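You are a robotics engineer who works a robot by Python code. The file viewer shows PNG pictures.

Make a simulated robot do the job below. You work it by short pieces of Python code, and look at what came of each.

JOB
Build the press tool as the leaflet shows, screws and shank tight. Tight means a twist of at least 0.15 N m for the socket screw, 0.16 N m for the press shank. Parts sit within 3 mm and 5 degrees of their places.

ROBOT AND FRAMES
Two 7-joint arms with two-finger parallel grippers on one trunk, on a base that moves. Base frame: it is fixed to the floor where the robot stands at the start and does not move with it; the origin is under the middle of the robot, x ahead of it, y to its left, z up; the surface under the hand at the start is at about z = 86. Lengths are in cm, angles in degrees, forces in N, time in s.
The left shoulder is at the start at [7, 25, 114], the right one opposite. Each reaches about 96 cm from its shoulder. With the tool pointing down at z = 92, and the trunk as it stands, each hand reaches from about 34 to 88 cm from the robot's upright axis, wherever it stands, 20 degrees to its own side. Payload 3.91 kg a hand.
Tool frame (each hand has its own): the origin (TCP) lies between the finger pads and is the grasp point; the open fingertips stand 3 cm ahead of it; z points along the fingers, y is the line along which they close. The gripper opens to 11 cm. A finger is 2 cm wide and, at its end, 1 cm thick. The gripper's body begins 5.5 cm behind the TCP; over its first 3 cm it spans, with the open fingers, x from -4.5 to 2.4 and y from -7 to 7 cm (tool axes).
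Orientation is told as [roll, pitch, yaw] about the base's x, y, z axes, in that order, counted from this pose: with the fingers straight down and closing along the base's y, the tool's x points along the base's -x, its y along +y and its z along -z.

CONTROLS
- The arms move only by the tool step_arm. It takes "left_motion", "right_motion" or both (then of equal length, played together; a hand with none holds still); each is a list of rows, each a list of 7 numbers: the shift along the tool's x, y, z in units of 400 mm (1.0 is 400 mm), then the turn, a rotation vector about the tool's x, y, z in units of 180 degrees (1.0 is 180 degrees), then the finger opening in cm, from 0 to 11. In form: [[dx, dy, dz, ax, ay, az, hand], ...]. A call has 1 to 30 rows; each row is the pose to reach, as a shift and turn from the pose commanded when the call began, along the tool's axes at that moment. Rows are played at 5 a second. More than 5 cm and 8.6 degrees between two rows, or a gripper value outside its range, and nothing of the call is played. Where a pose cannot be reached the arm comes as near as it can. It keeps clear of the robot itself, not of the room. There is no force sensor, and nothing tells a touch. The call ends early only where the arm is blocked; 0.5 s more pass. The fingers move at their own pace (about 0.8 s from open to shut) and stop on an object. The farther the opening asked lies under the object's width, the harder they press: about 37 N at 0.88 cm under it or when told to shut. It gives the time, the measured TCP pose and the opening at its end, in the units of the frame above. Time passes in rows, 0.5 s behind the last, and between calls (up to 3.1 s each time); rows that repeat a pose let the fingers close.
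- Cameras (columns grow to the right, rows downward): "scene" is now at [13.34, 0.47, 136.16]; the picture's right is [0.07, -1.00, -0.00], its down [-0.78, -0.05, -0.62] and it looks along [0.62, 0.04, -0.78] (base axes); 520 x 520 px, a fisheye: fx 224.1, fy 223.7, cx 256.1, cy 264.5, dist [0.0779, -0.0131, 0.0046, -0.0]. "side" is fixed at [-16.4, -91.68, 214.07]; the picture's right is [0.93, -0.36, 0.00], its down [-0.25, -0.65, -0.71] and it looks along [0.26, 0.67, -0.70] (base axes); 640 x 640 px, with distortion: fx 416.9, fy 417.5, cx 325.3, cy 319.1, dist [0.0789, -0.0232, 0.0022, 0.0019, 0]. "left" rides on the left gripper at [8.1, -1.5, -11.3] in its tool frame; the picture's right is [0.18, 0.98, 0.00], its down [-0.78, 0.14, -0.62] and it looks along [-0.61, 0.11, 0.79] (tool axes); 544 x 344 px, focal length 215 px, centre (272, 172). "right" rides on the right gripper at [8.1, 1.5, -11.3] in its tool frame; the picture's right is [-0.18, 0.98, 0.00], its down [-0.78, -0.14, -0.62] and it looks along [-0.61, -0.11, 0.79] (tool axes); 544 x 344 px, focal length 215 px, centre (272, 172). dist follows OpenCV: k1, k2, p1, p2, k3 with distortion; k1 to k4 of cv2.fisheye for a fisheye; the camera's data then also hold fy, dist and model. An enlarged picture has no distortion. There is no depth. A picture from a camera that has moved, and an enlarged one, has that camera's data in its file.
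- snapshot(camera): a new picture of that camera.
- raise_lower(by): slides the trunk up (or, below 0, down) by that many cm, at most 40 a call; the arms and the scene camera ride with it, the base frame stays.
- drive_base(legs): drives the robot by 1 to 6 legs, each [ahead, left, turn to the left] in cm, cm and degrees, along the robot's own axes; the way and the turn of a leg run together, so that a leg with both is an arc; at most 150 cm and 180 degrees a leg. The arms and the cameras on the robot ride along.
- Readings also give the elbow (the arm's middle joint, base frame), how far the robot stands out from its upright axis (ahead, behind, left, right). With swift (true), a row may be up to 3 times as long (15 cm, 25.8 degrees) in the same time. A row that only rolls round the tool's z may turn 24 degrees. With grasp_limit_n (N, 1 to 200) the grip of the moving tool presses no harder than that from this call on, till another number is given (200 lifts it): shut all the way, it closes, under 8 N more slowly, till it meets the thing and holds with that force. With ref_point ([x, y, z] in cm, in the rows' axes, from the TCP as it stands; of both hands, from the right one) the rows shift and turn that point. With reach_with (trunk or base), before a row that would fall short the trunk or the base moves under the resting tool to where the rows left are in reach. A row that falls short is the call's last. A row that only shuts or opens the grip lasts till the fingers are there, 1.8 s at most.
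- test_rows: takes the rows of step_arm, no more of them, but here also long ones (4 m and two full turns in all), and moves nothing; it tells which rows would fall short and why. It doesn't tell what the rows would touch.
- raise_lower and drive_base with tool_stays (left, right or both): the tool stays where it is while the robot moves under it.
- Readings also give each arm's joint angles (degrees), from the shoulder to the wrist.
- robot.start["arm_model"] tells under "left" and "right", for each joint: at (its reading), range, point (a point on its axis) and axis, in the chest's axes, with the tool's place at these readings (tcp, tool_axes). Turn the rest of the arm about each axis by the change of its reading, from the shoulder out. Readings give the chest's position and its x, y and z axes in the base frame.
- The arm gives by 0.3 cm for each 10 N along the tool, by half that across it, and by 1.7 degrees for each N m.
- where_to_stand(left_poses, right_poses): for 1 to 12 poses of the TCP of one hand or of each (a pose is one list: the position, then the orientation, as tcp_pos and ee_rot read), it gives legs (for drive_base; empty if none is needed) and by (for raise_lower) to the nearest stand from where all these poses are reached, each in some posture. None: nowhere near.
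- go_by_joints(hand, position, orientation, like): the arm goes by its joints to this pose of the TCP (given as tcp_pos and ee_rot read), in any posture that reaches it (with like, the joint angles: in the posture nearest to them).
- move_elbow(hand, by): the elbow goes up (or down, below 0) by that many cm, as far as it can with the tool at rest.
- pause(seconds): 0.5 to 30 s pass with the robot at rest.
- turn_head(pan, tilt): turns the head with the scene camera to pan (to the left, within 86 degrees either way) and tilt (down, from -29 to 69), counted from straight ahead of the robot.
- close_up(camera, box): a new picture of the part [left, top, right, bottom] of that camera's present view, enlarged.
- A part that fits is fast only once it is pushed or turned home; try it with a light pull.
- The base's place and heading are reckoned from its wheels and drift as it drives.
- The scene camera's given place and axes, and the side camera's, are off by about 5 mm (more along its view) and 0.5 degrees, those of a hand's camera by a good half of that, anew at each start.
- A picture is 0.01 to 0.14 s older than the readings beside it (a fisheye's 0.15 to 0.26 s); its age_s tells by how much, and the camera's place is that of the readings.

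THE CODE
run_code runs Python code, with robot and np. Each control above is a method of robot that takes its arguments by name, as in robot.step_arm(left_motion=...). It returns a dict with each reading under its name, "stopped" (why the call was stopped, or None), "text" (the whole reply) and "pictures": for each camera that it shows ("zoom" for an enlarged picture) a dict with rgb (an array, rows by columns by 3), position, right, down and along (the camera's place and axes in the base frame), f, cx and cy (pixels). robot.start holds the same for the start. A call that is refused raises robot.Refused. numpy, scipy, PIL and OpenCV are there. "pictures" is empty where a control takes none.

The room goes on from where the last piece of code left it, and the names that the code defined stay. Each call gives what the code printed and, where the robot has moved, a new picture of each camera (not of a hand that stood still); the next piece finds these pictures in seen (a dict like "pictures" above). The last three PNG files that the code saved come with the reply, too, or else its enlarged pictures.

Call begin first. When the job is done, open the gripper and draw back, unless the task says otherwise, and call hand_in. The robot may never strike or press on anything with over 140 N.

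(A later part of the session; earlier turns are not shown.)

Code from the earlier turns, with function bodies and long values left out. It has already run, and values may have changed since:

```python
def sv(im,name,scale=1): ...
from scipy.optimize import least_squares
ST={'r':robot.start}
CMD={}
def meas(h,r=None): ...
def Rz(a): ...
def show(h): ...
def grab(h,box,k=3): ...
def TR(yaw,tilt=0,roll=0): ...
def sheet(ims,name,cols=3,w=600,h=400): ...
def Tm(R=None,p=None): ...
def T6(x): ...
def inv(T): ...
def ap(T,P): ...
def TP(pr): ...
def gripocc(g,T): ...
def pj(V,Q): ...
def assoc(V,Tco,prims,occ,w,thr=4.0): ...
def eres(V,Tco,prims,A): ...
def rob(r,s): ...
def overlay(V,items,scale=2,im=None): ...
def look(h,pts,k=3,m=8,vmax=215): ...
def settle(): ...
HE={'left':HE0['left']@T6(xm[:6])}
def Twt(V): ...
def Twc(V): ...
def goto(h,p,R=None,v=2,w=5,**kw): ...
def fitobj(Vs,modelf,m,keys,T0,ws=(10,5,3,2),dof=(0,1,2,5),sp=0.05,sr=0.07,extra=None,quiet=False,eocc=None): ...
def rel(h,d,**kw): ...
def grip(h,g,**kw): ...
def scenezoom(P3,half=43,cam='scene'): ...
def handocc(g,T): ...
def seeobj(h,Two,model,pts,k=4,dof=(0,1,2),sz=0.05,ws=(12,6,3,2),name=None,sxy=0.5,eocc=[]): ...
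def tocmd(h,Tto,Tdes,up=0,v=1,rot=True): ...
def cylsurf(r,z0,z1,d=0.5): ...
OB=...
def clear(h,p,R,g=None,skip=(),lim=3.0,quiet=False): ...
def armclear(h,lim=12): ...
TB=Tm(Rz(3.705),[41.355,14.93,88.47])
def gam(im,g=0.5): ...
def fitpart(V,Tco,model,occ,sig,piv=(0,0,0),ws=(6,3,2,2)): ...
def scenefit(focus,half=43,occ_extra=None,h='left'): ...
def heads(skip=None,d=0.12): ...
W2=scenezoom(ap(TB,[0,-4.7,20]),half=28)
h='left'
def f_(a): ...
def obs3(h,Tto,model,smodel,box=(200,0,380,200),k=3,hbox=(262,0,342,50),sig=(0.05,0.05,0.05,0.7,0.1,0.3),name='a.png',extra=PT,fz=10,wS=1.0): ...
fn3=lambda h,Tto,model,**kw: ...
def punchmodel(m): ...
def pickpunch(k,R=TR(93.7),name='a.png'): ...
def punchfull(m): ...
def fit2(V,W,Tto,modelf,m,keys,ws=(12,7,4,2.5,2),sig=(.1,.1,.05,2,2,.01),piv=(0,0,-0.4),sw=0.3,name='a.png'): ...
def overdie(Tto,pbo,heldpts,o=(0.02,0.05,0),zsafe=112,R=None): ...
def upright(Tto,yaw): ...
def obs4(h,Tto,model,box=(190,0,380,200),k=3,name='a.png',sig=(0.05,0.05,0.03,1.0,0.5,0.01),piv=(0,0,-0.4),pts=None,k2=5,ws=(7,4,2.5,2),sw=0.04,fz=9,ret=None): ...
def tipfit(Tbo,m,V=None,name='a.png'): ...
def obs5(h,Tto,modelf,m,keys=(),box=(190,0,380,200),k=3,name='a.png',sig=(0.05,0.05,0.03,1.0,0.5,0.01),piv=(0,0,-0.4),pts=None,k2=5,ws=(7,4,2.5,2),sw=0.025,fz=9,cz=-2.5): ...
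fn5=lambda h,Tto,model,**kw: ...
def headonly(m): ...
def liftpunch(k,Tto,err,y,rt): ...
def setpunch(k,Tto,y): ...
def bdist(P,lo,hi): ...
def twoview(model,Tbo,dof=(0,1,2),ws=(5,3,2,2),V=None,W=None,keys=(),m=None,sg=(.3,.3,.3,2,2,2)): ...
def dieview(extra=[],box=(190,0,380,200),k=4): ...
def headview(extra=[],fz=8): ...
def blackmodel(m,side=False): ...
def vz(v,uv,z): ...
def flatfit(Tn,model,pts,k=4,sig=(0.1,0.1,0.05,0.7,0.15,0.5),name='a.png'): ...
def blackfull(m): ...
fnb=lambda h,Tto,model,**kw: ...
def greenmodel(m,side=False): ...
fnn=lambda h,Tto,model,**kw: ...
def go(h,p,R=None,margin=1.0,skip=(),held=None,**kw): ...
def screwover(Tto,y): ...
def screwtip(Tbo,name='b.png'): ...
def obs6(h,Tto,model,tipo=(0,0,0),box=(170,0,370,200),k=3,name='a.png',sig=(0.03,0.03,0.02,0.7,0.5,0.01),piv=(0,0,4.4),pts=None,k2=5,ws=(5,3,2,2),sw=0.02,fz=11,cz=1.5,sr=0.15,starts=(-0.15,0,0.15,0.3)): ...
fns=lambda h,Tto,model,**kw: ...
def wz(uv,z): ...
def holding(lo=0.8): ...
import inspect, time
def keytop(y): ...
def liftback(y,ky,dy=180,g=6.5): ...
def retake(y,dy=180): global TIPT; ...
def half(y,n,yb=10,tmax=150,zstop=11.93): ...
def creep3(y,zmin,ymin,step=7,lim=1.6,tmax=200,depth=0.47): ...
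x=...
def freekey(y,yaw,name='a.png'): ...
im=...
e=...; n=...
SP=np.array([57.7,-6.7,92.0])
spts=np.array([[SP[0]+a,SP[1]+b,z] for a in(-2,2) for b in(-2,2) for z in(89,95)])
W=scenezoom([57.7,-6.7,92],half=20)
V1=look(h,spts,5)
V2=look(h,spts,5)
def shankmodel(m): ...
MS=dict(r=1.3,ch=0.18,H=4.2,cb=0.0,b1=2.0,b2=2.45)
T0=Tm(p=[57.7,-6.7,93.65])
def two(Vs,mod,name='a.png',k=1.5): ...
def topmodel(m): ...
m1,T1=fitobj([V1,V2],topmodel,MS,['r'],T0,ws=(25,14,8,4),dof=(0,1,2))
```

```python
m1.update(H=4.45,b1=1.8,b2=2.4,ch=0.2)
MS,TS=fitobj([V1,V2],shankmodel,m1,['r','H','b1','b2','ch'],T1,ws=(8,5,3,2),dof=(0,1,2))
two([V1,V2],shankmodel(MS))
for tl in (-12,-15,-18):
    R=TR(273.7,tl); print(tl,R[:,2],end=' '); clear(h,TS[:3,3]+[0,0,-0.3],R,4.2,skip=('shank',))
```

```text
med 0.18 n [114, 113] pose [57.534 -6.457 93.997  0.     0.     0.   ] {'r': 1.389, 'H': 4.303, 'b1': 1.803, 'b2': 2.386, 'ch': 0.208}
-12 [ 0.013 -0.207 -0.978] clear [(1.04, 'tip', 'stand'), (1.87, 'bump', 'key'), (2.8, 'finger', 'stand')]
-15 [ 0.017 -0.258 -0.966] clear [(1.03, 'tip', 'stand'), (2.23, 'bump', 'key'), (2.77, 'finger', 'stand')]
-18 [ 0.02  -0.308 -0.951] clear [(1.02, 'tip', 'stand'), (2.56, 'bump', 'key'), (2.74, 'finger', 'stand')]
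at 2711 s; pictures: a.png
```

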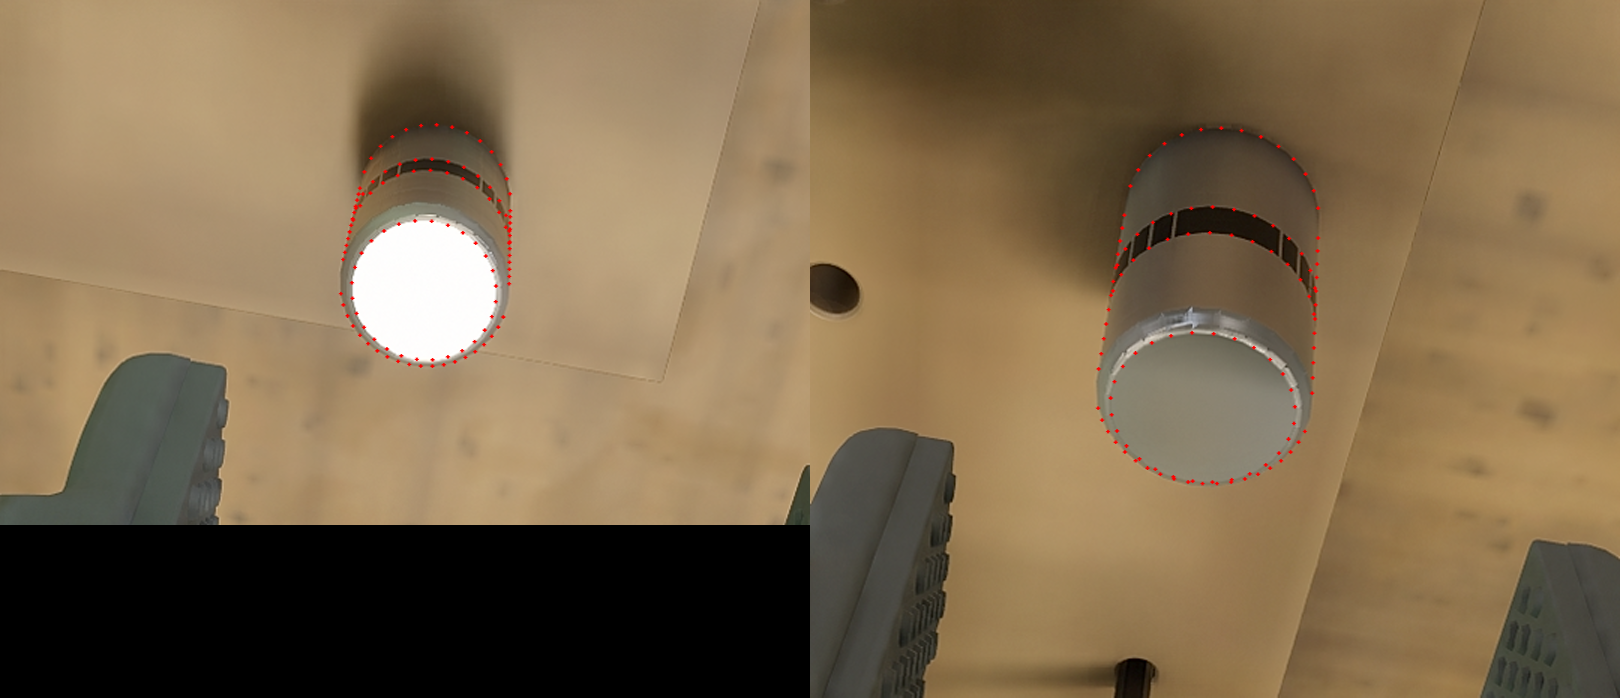

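```python
R=TR(273.7,-12); upt=R.T@np.array([0,0,1.]); at=np.array([0,0,1.3])+1.4*upt; Two=TS.copy(); Tdes=Tm(R.T,at); p=Two[:3,3]-R@at; print(at,p)
sm=shankmodel(MS); shp=cylsurf(1.5,-4.5,0)
go(h,p+[0,0,6],R,grip=4.4,v=1.5); go(h,p+[0,0,3.6],R,skip=('shank',),v=1); settle(); armclear(h)
for up in (1.6,0.0):
    Tto=seeobj(h,Two,sm,shp,4,ws=(12,6,3,2)); Two=Twt(ST['V'])@Tto; print(Two[:3,3]); tocmd(h,Tto,Tdes,up,v=0.6,rot=False)
Tto=seeobj(h,Two,sm,shp,4,name='a.png',ws=(8,5,3,2)); err=Tto[:3,3]-at; print('err',err); show(h)
```

```text
[-0.291  0.    -0.069] [57.516 -6.187 93.868]
arm clear [(10.6, 'fore', 'key'), (10.9, 'fore', 'pillarR'), (11.7, 'fore', 'upper')]
see: med 0.32 n 98 shift [ 0.078 -0.01   0.023]
[57.611 -6.467 94.019]
see: med 0.34 n 100 shift [-0.098 -0.008  0.032]
[57.513 -6.475 94.052]
see: med 0.47 n 97 shift [0.044 0.032 0.034]
err [-0.133  0.061  0.067]
left t 2716.2 p [57.49 -6.04 94.09] rpy [-0.3, -12.3, -86.2] g 4.41 | m-c [-0.025 -0.141  0.196] [-0.32  0.27  0.04] | q [46.5, 30.7, -61.3, 77.0, -116.8, 76.4, 131.4] el [27.35, 20.09, 117.32] chest [-5.95, -23.68, 140.96]
at 2716 s; pictures: scene, left, side, a.png
```

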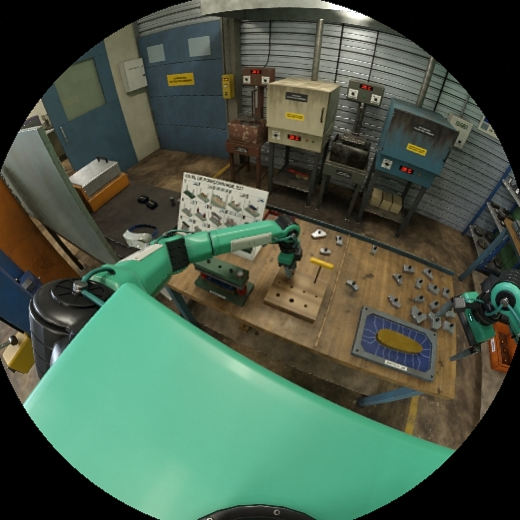

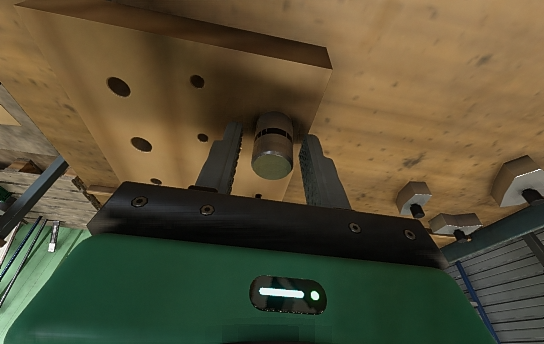

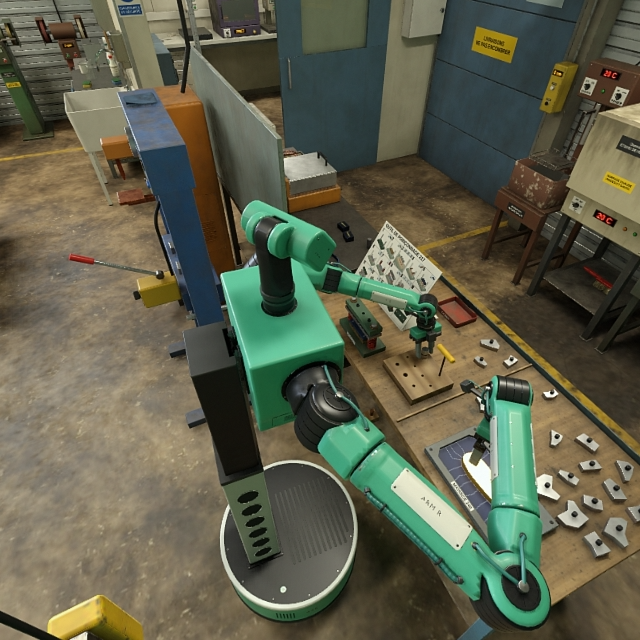

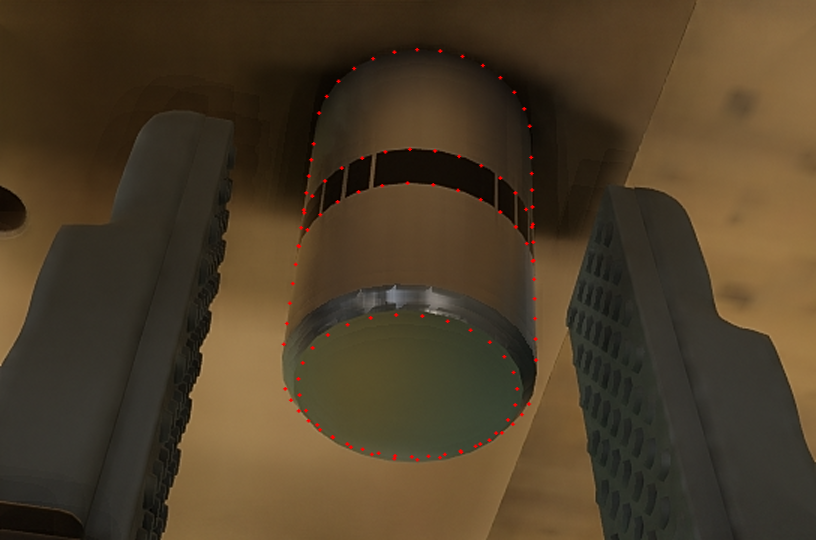

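```python
tocmd(h,Tto,Tdes,0,v=0.3,rot=False)
print('g',grip(h,0,grasp_limit_n=30))
def inhand(Tto,model,name=None,sig=(0.15,0.1,0.15,1.5,3,0.01)):
    V=grab(h,(215,70,335,195),4); Tcp,e,n,x=fitpart(V,inv(HE[h])@Tto,model,[],sig,piv=(0,0,-1.5),ws=(12,6,3,2)); T=HE[h]@Tcp
    print('in hand %.2f/%d'%(e,n),T[:3,3],'axis',T[:3,2],'g',V['g'])
    if name: sv(overlay(dict(V,rgb=gam(V['rgb'],0.7)),[(Tcp,model[0],model[1]+gripocc(V['g'],T))],1.5),name)
    return T
Tto=inhand(Tdes,sm)
for dz in (0.5,1.0,2.5):
    rel(h,[0,0,dz],v=0.3 if dz<2 else 0.6); settle(); holding(2.4); Tto=inhand(Tto,sm,'a.png'); print(meas(h)[0]-CMD[h][0])
W=scenezoom([57.5,-6.5,94],half=16); sv(gam(W['rgb'],0.7),'b.png',2); show(h)
```

```text
g 2.75
in hand 0.41/89 [-0.227 -0.041 -0.25 ] axis [-0.182 -0.008 -0.983] g 2.75
in hand 0.44/89 [-0.25  -0.037 -0.251] axis [-0.2   -0.004 -0.98 ] g 2.75
[ 0.055 -0.062  0.264]
in hand 0.33/86 [-0.25  -0.041 -0.257] axis [-0.201 -0.005 -0.979] g 2.75
[ 0.005 -0.282  0.034]
in hand 0.51/91 [-0.212 -0.05  -0.274] axis [-0.18  -0.009 -0.984] g 2.75
[ 0.015 -0.112  0.054]
left t 2723.8 p [57.6  -6.15 97.91] rpy [-0.4, -12.2, -86.2] g 2.75 | m-c [ 0.015 -0.112  0.054] [-0.23  0.38  0.02] | q [48.6, 31.9, -60.4, 80.8, -115.5, 80.3, 133.6] el [28.12, 20.72, 118.71] chest [-5.92, -23.67, 140.96]
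at 2724 s; pictures: scene, left, side, a.png, b.png
```

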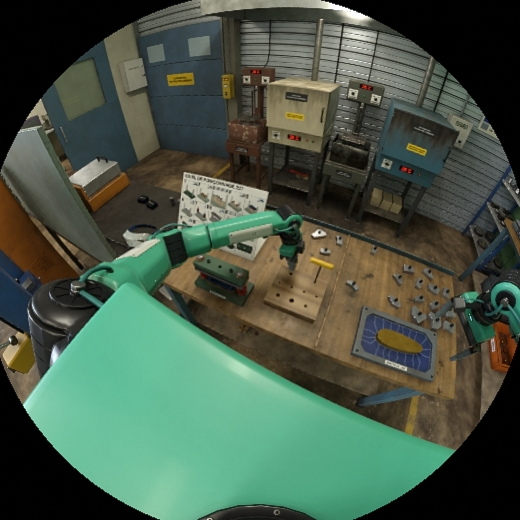

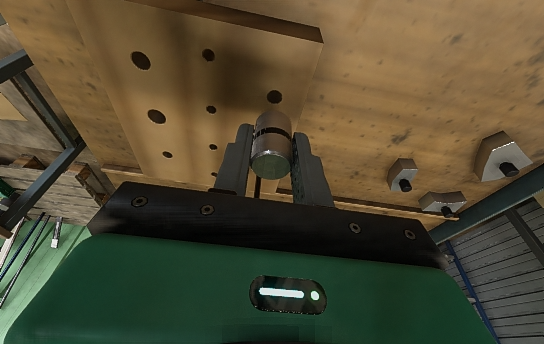

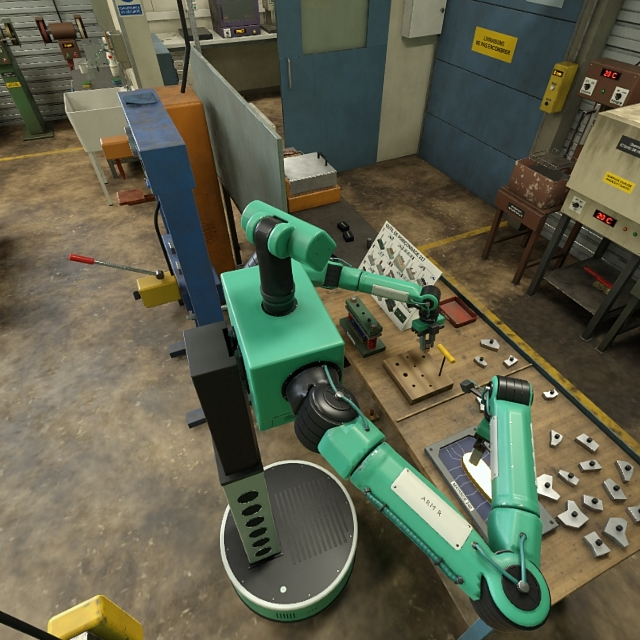

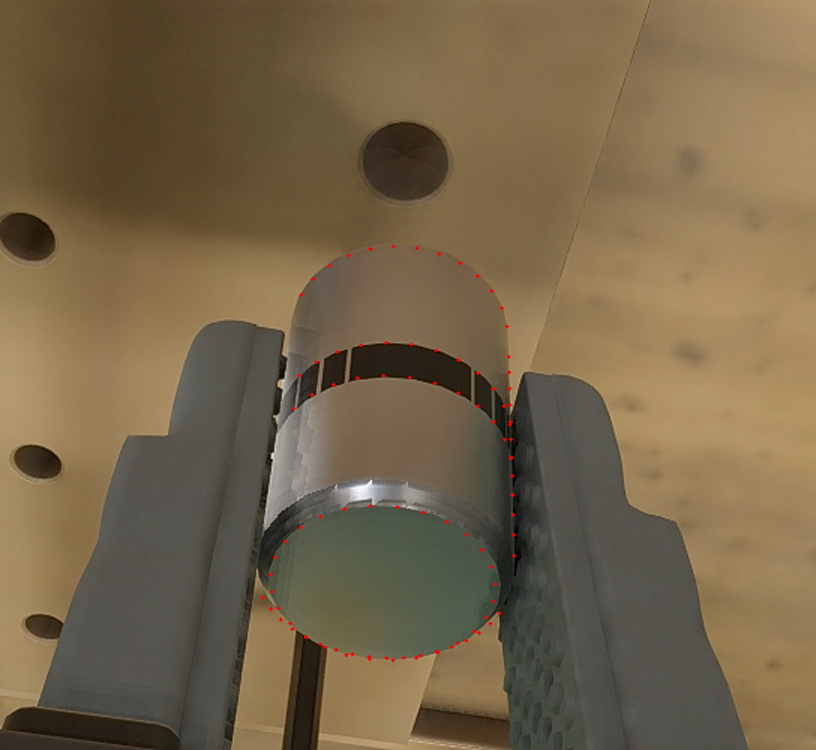

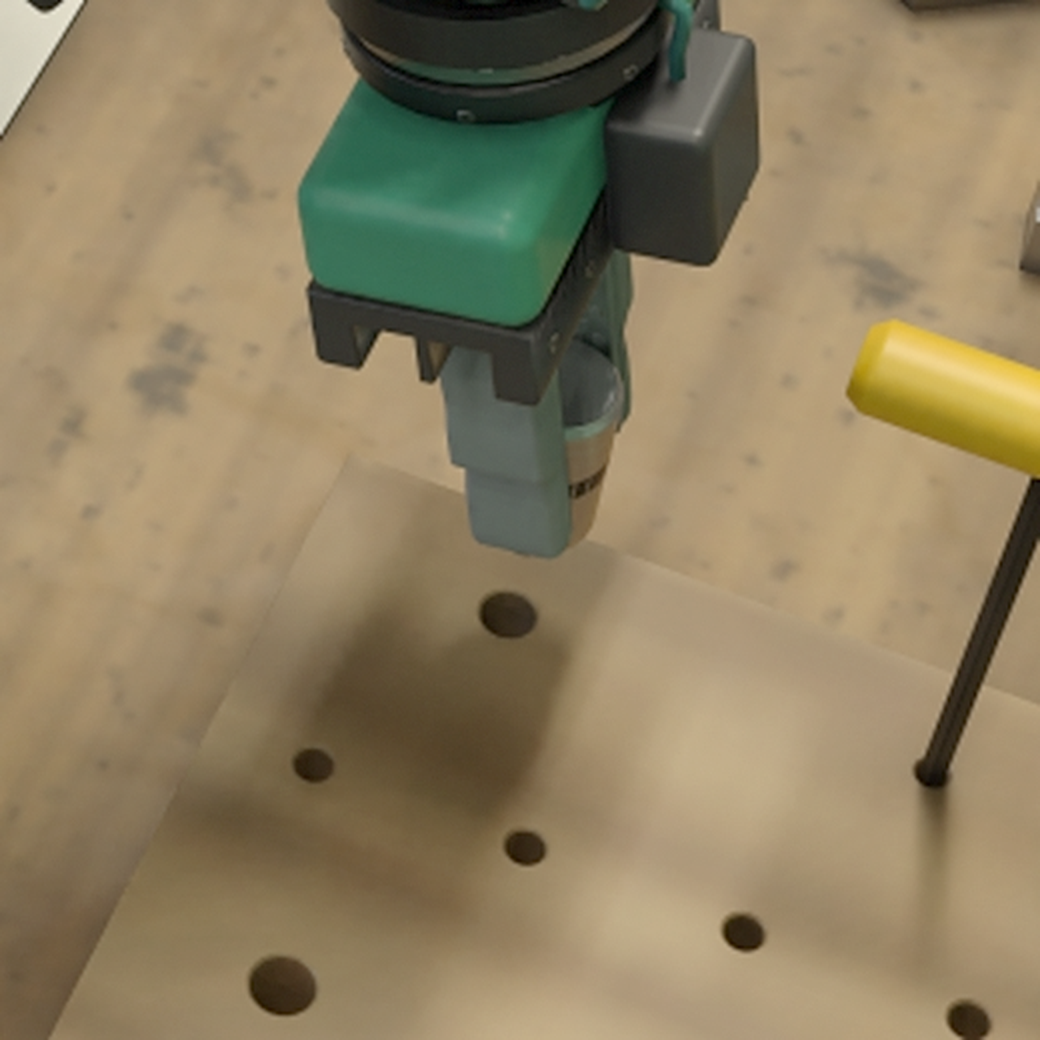

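```python
OB.pop('shank',None)
heldS=cylsurf(1.4,-6.0,0); hp=ap(Tto,heldS)
c=CMD[h][0]; go(h,[c[0],c[1]+1.5,104],held=hp,skip=('stand',),v=1.2); holding(2.4)
go(h,[55,0,111],held=hp,v=1.8); holding(2.4)
Tdes2=Tm(TR(273.7,-12).T,Tto[:3,3]); Tto=inhand(Tto,sm)
SH={'Rk':Rz(0)@Tdes2[:3,:3]}
def shR(yaw): return TR(yaw,-12)
R=shR(223.7); p=ap(TB,[0,0,19.0])-R@Tto[:3,3]
go(h,[p[0],p[1],111],R,held=hp,v=1.8,w=5); holding(2.4); go(h,p,R,held=hp,v=1); settle(); holding(2.4); show(h); armclear(h)
Tto=inhand(Tto,sm,'a.png')
W=scenezoom(ap(TB,[0,0,14]),half=14); sv(gam(W['rgb'],0.7),'b.png',2.5)
```

```text
in hand 0.52/92 [-0.196 -0.059 -0.304] axis [-0.187 -0.009 -0.982] g 2.75
left t 2731.9 p [ 41.06  15.   107.  ] rpy [0.2, -12.5, -136.4] g 2.75 | m-c [-0.19  -0.025 -0.132] [-0.49  0.23 -0.06] | q [40.9, 68.6, -54.0, 108.6, -96.5, 87.1, 78.8] el [12.81, 37.79, 129.63] chest [-5.97, -23.53, 141.08]
arm clear [(11.5, 'upper', 'partition')]
in hand 0.42/94 [-0.259 -0.007 -0.224] axis [-0.2    0.006 -0.98 ] g 2.75
at 2732 s; pictures: scene, left, side, a.png, b.png
```

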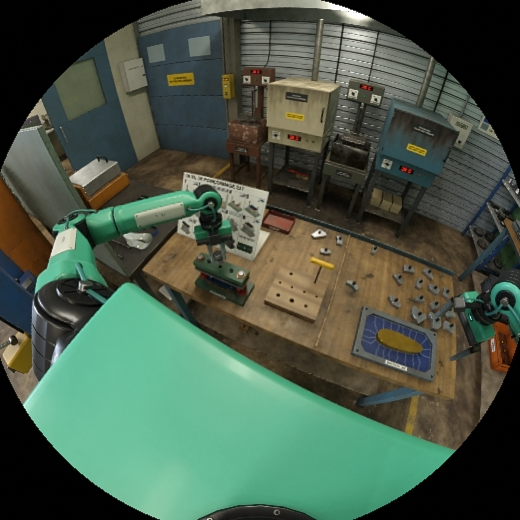

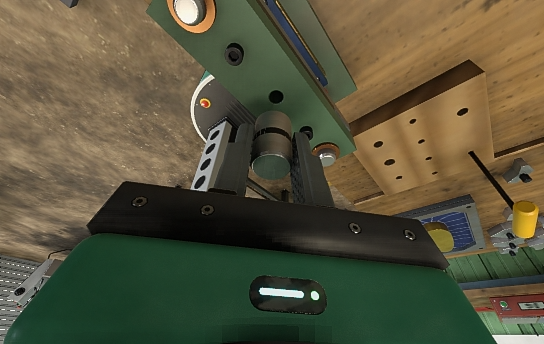

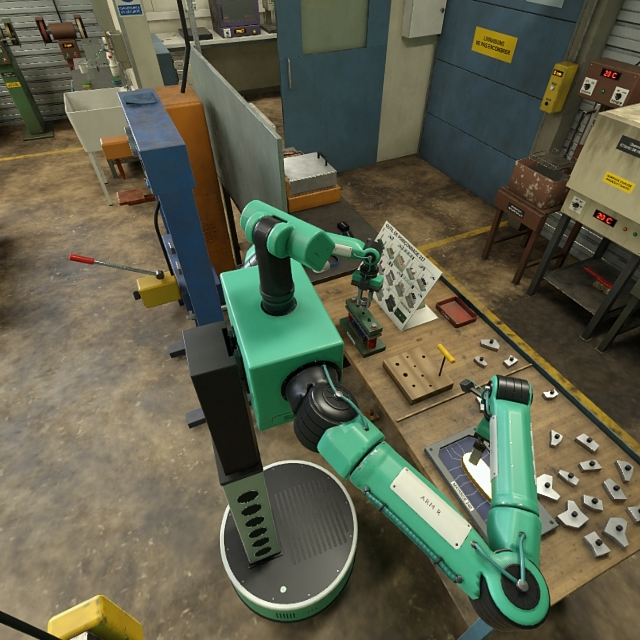

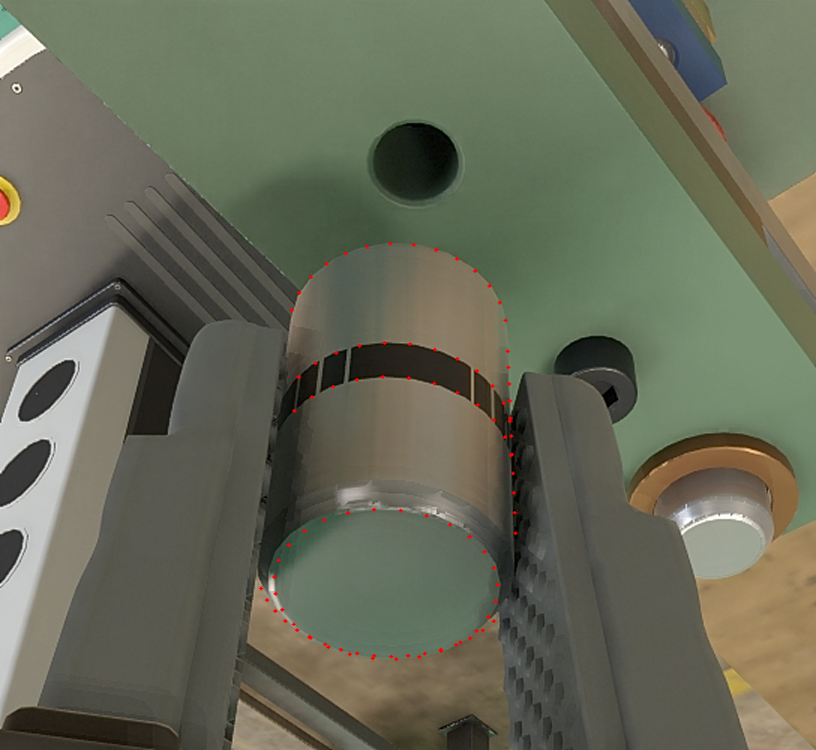

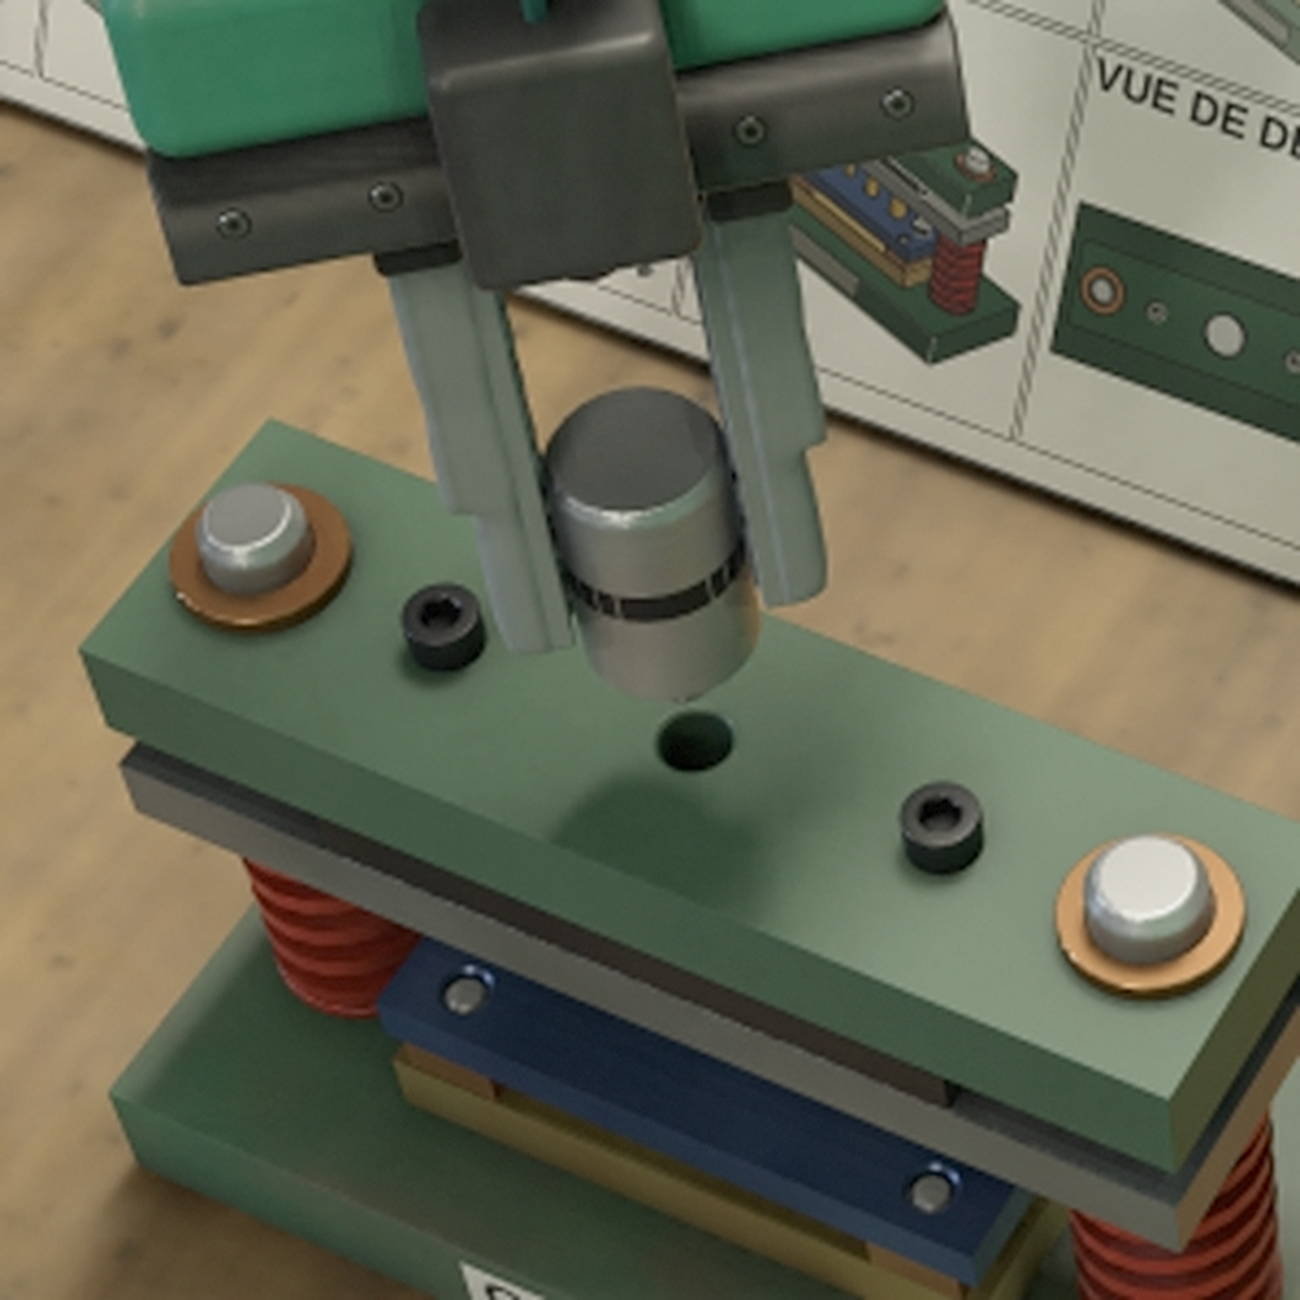

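```python
R0=CMD[h][1]; p0=CMD[h][0].copy()
go(h,p0+[-2,-3,4],R0,held=hp,v=1.2); go(h,p0+[-2,-3,4],TR(223.7,-38),held=hp,w=4); settle(); holding(2.4); show(h); armclear(h)
Tto=inhand(Tto,sm)
Two=TP(meas(h))@Tto; tb=ap(inv(TB),Two[:3,3])
W=scenefit([0,0,12],occ_extra=heads()+[('y',(tb[0],tb[1]),4,14,30)])
MS2=dict(MS,L=5.4,rt=0.58); Tso=W['Tsb']@inv(TB)@Two
Tso,e,n,x=fitpart(W,Tso,(shankmodel(MS)[0],shankmodel(MS)[1]+handocc(2.75,inv(TP(meas(h)))@Two)),[],(0.3,0.3,0.3,1,1,0.01),ws=(6,4,2,1.5)); print(e,n,x)
im=overlay(dict(W,rgb=gam(W['rgb'],0.7)),[(Tso,*shankmodel(MS2))],8); c=pj(W,ap(Tso,np.array([[0,0,-3.5]])))[0]*8
sv(im[int(c[1])-350:int(c[1])+350,int(c[0])-350:int(c[0])+350],'a.png')
W2=scenezoom(ap(Two,[0,0,-3.5]),half=10); sv(gam(W2['rgb'],0.7),'b.png',2)
```

```text
left t 2741.6 p [ 39.33  12.08 111.05] rpy [26.4, 15.8, 88.4] g 2.75 | m-c [ 0.08   0.055 -0.082] [ -56.37  -45.79 -115.54] | q [43.7, 62.2, -50.7, 103.9, -82.5, 104.8, -56.5] el [16.14, 36.16, 127.33] chest [-5.95, -23.55, 141.08]
arm clear [(11.7, 'upper', 'partition')]
in hand 0.53/91 [-0.258  0.011 -0.209] axis [-0.19   0.012 -0.982] g 2.75
scene base 0.35/665
Traceback (most recent call last):
  File "code309", line 7, in <module>
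    Tso,e,n,x=fitpart(W,Tso,(shankmodel(MS)[0],shankmodel(MS)[1]+handocc(2.75,inv(TP(meas(h)))@Two)),[],(0.3,0.3,0.3,1,1,0.01),ws=(6,4,2,1.5)); print(e,n,x)
              ~~~~~~~^^^^^^^^^^^^^^^^^^^^^^^^^^^^^^^^^^^^^^^^^^^^^^^^^^^^^^^^^^^^^^^^^^^^^^^^^^^^^^^^^^^^^^^^^^^^^^^^^^^^^^^^^^^^^^^^^^^^^^^^^
  File "code99", line 3, in fitpart
    sig=np.array(sig,float); x=np.zeros(6); Pv=Tm(p=piv); H=HE[V['h']]
                                                            ~~^^^^^^^^
KeyError: None
at 2742 s; pictures: scene, left, side, 7542_zoom.png, 7543_zoom.png, 7545_zoom.png
```

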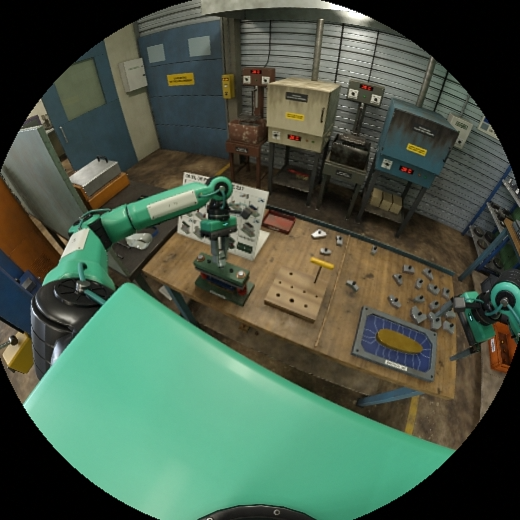

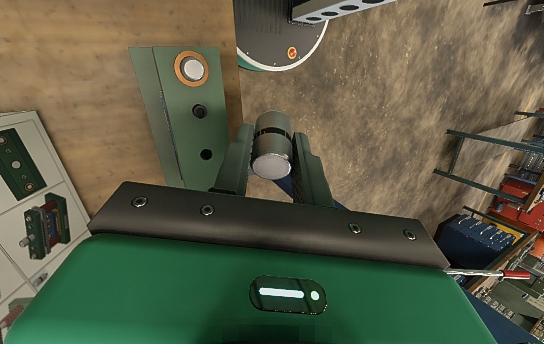

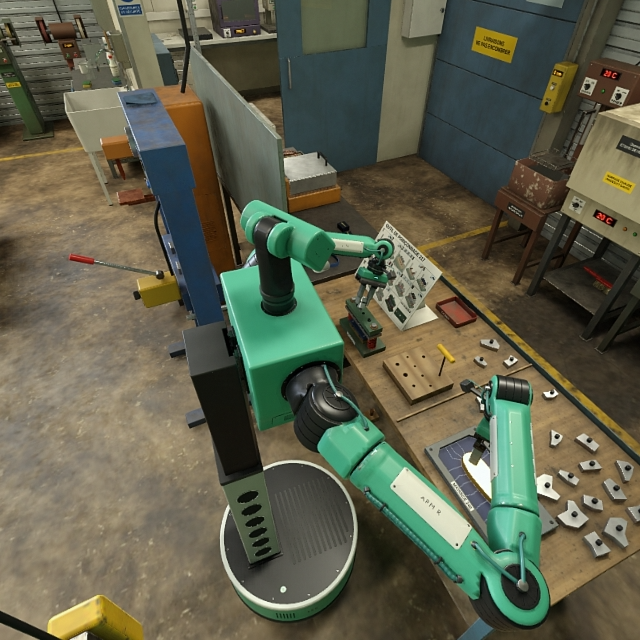

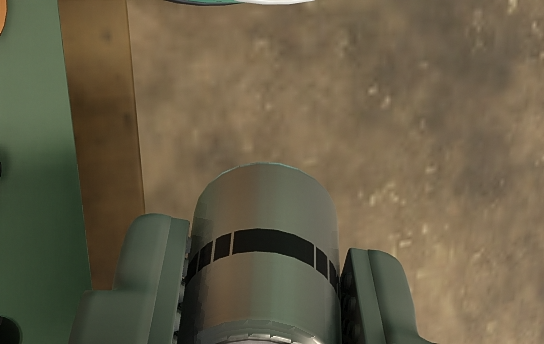

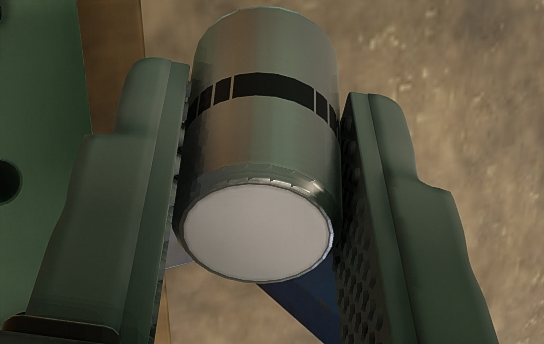

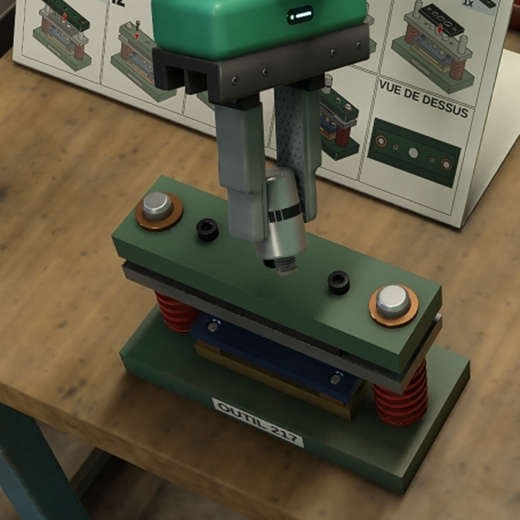

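```python
print(ST['r']['text'][:1500])
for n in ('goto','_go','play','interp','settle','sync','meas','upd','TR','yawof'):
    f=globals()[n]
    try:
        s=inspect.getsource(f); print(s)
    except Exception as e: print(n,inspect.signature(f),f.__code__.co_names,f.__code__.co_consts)
print(CMD[h]); print(meas(h)); print(ST.keys())
```

```text
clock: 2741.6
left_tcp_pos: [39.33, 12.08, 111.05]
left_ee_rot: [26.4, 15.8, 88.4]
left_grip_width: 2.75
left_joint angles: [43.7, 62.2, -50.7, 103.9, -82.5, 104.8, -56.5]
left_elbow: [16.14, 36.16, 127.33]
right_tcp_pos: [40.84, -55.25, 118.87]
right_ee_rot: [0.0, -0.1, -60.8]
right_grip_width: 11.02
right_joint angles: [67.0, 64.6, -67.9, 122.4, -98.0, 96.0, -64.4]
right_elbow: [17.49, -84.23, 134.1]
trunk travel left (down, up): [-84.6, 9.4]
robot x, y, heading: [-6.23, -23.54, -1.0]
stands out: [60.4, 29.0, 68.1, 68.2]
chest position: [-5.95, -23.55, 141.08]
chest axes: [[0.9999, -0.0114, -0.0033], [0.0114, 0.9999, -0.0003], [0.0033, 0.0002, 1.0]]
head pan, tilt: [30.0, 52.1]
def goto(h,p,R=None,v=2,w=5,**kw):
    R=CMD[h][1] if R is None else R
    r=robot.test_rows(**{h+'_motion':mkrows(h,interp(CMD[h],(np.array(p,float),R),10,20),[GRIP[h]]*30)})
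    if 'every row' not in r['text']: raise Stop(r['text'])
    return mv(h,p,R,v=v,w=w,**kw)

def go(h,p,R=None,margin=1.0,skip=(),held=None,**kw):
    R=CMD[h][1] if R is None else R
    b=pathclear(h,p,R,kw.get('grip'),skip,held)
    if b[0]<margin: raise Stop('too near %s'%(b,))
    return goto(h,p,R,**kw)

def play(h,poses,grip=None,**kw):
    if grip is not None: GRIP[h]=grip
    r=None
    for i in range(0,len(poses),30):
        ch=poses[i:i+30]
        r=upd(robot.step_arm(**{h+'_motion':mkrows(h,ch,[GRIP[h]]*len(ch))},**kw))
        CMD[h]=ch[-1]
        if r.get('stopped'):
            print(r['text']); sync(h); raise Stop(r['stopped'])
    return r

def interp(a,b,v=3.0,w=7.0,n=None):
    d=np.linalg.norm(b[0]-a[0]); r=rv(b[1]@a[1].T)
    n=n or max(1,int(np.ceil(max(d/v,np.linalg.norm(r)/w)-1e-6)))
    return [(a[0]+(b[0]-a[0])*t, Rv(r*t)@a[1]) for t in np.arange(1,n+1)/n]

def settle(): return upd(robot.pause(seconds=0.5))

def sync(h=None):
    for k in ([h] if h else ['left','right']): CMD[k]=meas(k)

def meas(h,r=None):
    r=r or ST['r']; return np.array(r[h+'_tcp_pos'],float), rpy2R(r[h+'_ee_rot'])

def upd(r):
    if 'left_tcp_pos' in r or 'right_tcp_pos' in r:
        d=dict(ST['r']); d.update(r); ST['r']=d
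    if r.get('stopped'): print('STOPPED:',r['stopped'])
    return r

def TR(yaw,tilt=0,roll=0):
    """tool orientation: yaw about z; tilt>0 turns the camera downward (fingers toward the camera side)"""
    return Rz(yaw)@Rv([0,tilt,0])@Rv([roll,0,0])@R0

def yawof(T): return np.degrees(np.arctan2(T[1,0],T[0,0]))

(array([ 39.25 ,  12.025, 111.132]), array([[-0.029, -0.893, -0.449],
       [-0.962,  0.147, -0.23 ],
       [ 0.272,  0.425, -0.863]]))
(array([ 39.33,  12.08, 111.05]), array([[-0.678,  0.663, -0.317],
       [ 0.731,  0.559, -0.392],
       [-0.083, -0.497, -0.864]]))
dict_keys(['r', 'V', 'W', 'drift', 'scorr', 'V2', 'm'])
at 2742 s; pictures: none, as the robot has not moved
```

```python
R0=np.diag([-1.,1,-1]); show(h)
Two=TP(meas(h))@Tto
def fitscene(W,Tso,modelf,m,keys,occ,sig=(0.3,0.3,0.3,1,1,0.01),ws=(6,4,2,1.5),piv=(0,0,0)):
    sig=np.array(sig,float); x=np.zeros(6+len(keys)); Pv=Tm(p=piv)
    def un(x):
        mm=dict(m); mm.update({k:m[k]+x[6+i] for i,k in enumerate(keys)}); return mm,Tso@Pv@T6(x[:6])@inv(Pv)
    for w in ws:
        mm,T=un(x); pr,oc=modelf(mm); A=assoc(W,T,pr,oc+occ,w,2.5)
        def f(x):
            mm,T=un(x); return np.r_[rob(eres(W,T,modelf(mm)[0],A),0.5)*A['wt'],x[:6]/sig,x[6:]*1.0]
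        x=least_squares(f,x).x
    mm,T=un(x); print('scene fit %.2f/%d'%(np.median(abs(eres(W,T,modelf(mm)[0],A))),len(A['k'])),x.round(3)); return mm,T
W2=scenezoom(ap(Two,[0,0,-3.5]),half=10); sv(gam(W2['rgb'],0.7),'b.png',2)
Tso=W['Tsb']@inv(TB)@Two; occ=handocc(2.75,Tto)
m2,Tso=fitscene(W,Tso,shankmodel,MS,[],occ)
m2,Tso=fitscene(W,Tso,shankmodel,dict(MS,L=5.4,rt=0.55),['L','rt'],occ,sig=(0.05,0.05,0.05,0.5,0.5,0.01),ws=(4,3,2)); print(m2)
im=overlay(dict(W,rgb=gam(W['rgb'],0.7)),[(Tso,shankmodel(m2)[0],shankmodel(m2)[1]+occ)],6); c=pj(W,ap(Tso,np.array([[0,0,-3.5]])))[0]*6
sv(im[int(c[1])-350:int(c[1])+350,int(c[0])-350:int(c[0])+350],'a.png')
```

```text
left t 2741.6 p [ 39.33  12.08 111.05] rpy [26.4, 15.8, 88.4] g 2.75 | m-c [ 0.08   0.055 -0.082] [-0.04  0.17  0.05] | q [43.7, 62.2, -50.7, 103.9, -82.5, 104.8, -56.5] el [16.14, 36.16, 127.33] chest [-5.95, -23.55, 141.08]
scene fit 0.22/58 [ 0.136  0.001 -0.127  0.485  0.075  0.   ]
scene fit 0.18/86 [ 0.005  0.    -0.001 -0.053 -0.199 -0.    -0.005  0.01 ]
{'r': np.float64(1.389466783761563), 'ch': np.float64(0.2078898530543707), 'H': np.float64(4.302663673854913), 'cb': 0.0, 'b1': np.float64(1.8026869014710238), 'b2': np.float64(2.3861301047656616), 'L': np.float64(5.39456048277273), 'rt': np.float64(0.5603410064815463)}
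at 2742 s; pictures: b.png, a.png
```

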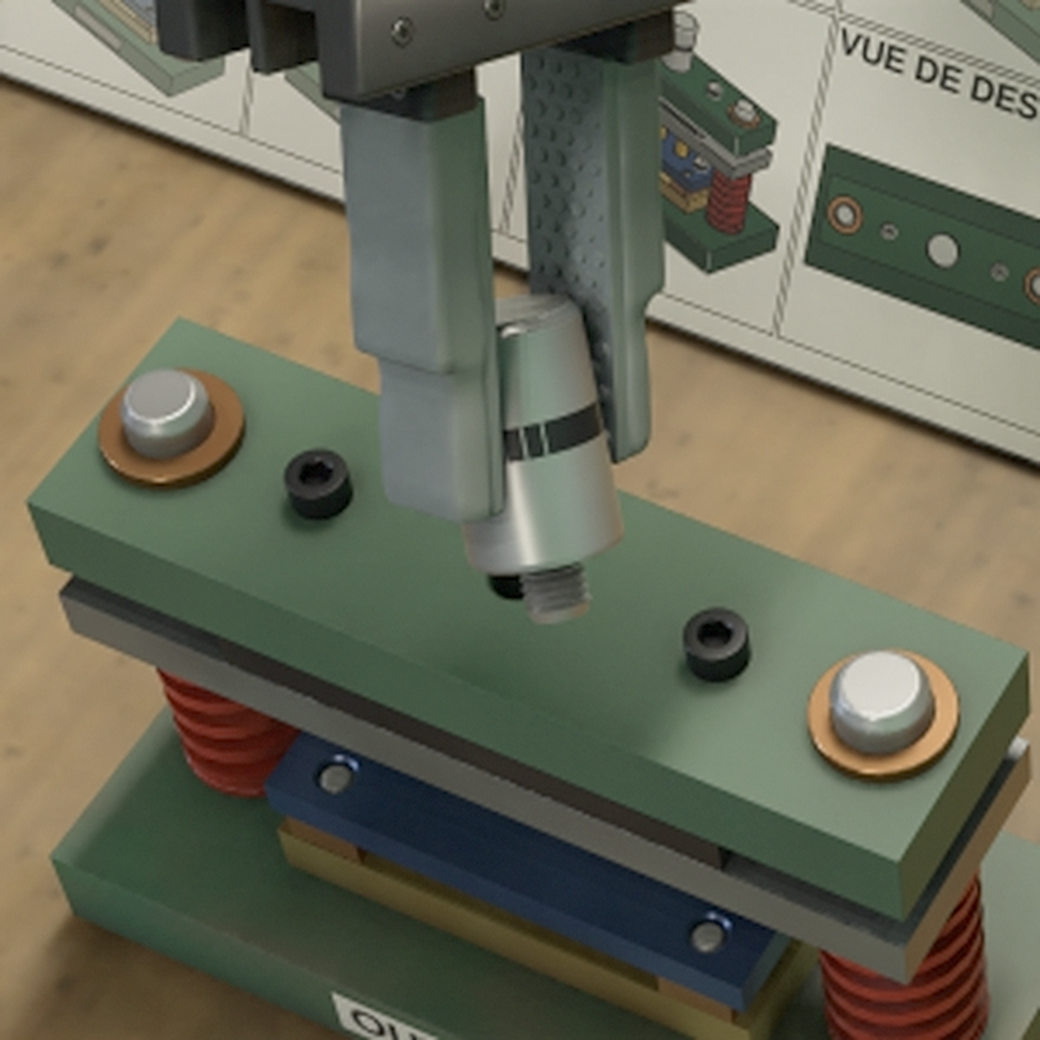

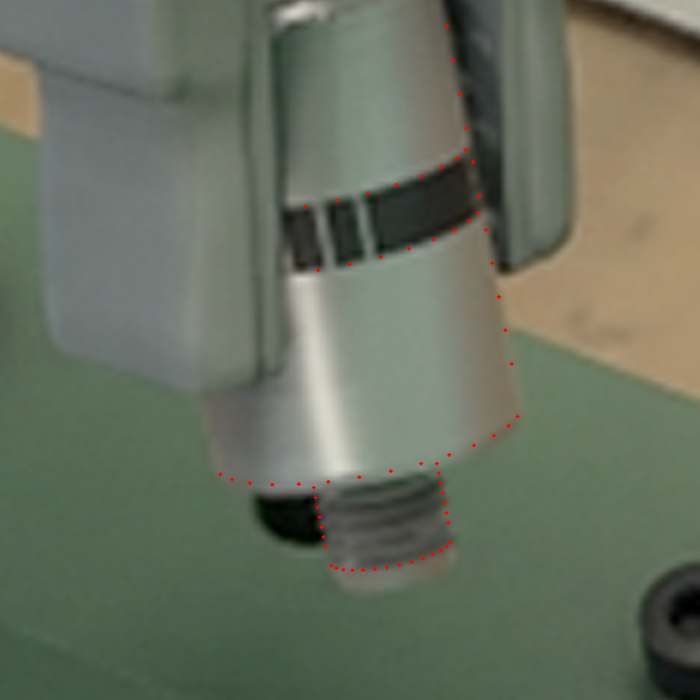

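```python
MS2=dict(MS,L=5.6,rt=0.58); smf=shankmodel(MS2)
R=TR(223.7,-12); go(h,CMD[h][0],R,held=hp,w=6); holding(2.4)
p=ap(TB,[0,0,18.2])-R@Tto[:3,3]; go(h,[p[0],p[1],111],R,held=hp,v=1.5); go(h,p,R,held=hp,v=1,margin=0.3); settle(); holding(2.4); show(h)
Tto=inhand(Tto,sm)
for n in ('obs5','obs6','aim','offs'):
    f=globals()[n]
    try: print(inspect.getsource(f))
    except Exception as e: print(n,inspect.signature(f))
```

```text
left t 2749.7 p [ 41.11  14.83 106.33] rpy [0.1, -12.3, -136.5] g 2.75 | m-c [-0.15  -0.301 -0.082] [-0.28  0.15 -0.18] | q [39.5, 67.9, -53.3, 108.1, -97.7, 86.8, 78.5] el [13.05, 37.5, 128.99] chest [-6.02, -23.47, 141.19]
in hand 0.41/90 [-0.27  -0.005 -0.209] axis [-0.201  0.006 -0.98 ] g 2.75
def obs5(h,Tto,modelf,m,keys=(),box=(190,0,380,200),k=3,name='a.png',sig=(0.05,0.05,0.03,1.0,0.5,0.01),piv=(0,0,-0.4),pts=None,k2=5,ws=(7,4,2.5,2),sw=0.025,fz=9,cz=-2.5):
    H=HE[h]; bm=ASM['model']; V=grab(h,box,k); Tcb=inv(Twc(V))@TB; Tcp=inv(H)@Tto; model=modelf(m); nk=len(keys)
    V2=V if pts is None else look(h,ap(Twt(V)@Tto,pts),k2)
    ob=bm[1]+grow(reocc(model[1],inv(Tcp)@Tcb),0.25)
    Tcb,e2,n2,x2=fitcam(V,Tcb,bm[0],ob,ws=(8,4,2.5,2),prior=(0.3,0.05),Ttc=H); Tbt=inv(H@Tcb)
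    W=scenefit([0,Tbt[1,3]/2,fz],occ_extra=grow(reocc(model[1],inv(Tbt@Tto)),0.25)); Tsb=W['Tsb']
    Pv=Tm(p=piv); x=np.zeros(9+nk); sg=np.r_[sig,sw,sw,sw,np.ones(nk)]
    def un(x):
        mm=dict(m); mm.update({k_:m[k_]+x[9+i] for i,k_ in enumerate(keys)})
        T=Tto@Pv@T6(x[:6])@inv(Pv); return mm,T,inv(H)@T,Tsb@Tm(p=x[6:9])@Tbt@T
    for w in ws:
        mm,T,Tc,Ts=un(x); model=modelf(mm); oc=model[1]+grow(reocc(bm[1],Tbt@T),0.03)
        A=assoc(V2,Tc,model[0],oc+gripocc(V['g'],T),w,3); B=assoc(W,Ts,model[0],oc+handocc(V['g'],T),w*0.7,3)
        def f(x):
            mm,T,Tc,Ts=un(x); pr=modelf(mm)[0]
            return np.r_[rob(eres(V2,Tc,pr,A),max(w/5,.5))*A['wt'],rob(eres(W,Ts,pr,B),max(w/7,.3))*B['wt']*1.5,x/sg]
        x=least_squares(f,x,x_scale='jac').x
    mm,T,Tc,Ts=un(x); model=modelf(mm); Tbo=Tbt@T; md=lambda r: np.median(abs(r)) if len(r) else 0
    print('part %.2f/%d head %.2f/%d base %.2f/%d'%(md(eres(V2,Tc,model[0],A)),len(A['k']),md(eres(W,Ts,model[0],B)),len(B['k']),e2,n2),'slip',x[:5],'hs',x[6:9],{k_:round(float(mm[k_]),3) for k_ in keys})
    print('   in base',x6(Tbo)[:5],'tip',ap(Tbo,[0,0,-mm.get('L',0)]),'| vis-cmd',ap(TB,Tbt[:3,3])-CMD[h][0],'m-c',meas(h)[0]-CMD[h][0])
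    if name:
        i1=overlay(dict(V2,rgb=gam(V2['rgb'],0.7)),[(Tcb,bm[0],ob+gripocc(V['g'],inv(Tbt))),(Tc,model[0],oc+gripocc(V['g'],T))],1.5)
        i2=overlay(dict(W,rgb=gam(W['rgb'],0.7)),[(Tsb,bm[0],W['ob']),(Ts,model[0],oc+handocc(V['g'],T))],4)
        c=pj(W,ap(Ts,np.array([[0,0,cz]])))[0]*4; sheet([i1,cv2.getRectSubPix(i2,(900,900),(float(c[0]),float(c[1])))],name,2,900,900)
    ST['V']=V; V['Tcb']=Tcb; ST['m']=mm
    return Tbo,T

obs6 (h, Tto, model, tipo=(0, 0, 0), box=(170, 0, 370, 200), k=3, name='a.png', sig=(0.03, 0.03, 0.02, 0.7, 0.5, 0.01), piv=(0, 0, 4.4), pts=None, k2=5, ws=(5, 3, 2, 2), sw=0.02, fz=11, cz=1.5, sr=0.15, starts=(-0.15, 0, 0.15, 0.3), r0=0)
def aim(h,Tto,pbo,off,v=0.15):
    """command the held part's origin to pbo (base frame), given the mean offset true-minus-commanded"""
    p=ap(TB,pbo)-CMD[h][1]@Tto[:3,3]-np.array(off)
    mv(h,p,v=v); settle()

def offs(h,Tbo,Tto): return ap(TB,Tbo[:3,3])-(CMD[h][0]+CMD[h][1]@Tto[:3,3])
at 2750 s; pictures: scene, left, side, 7556_zoom.png, 7557_zoom.png
```

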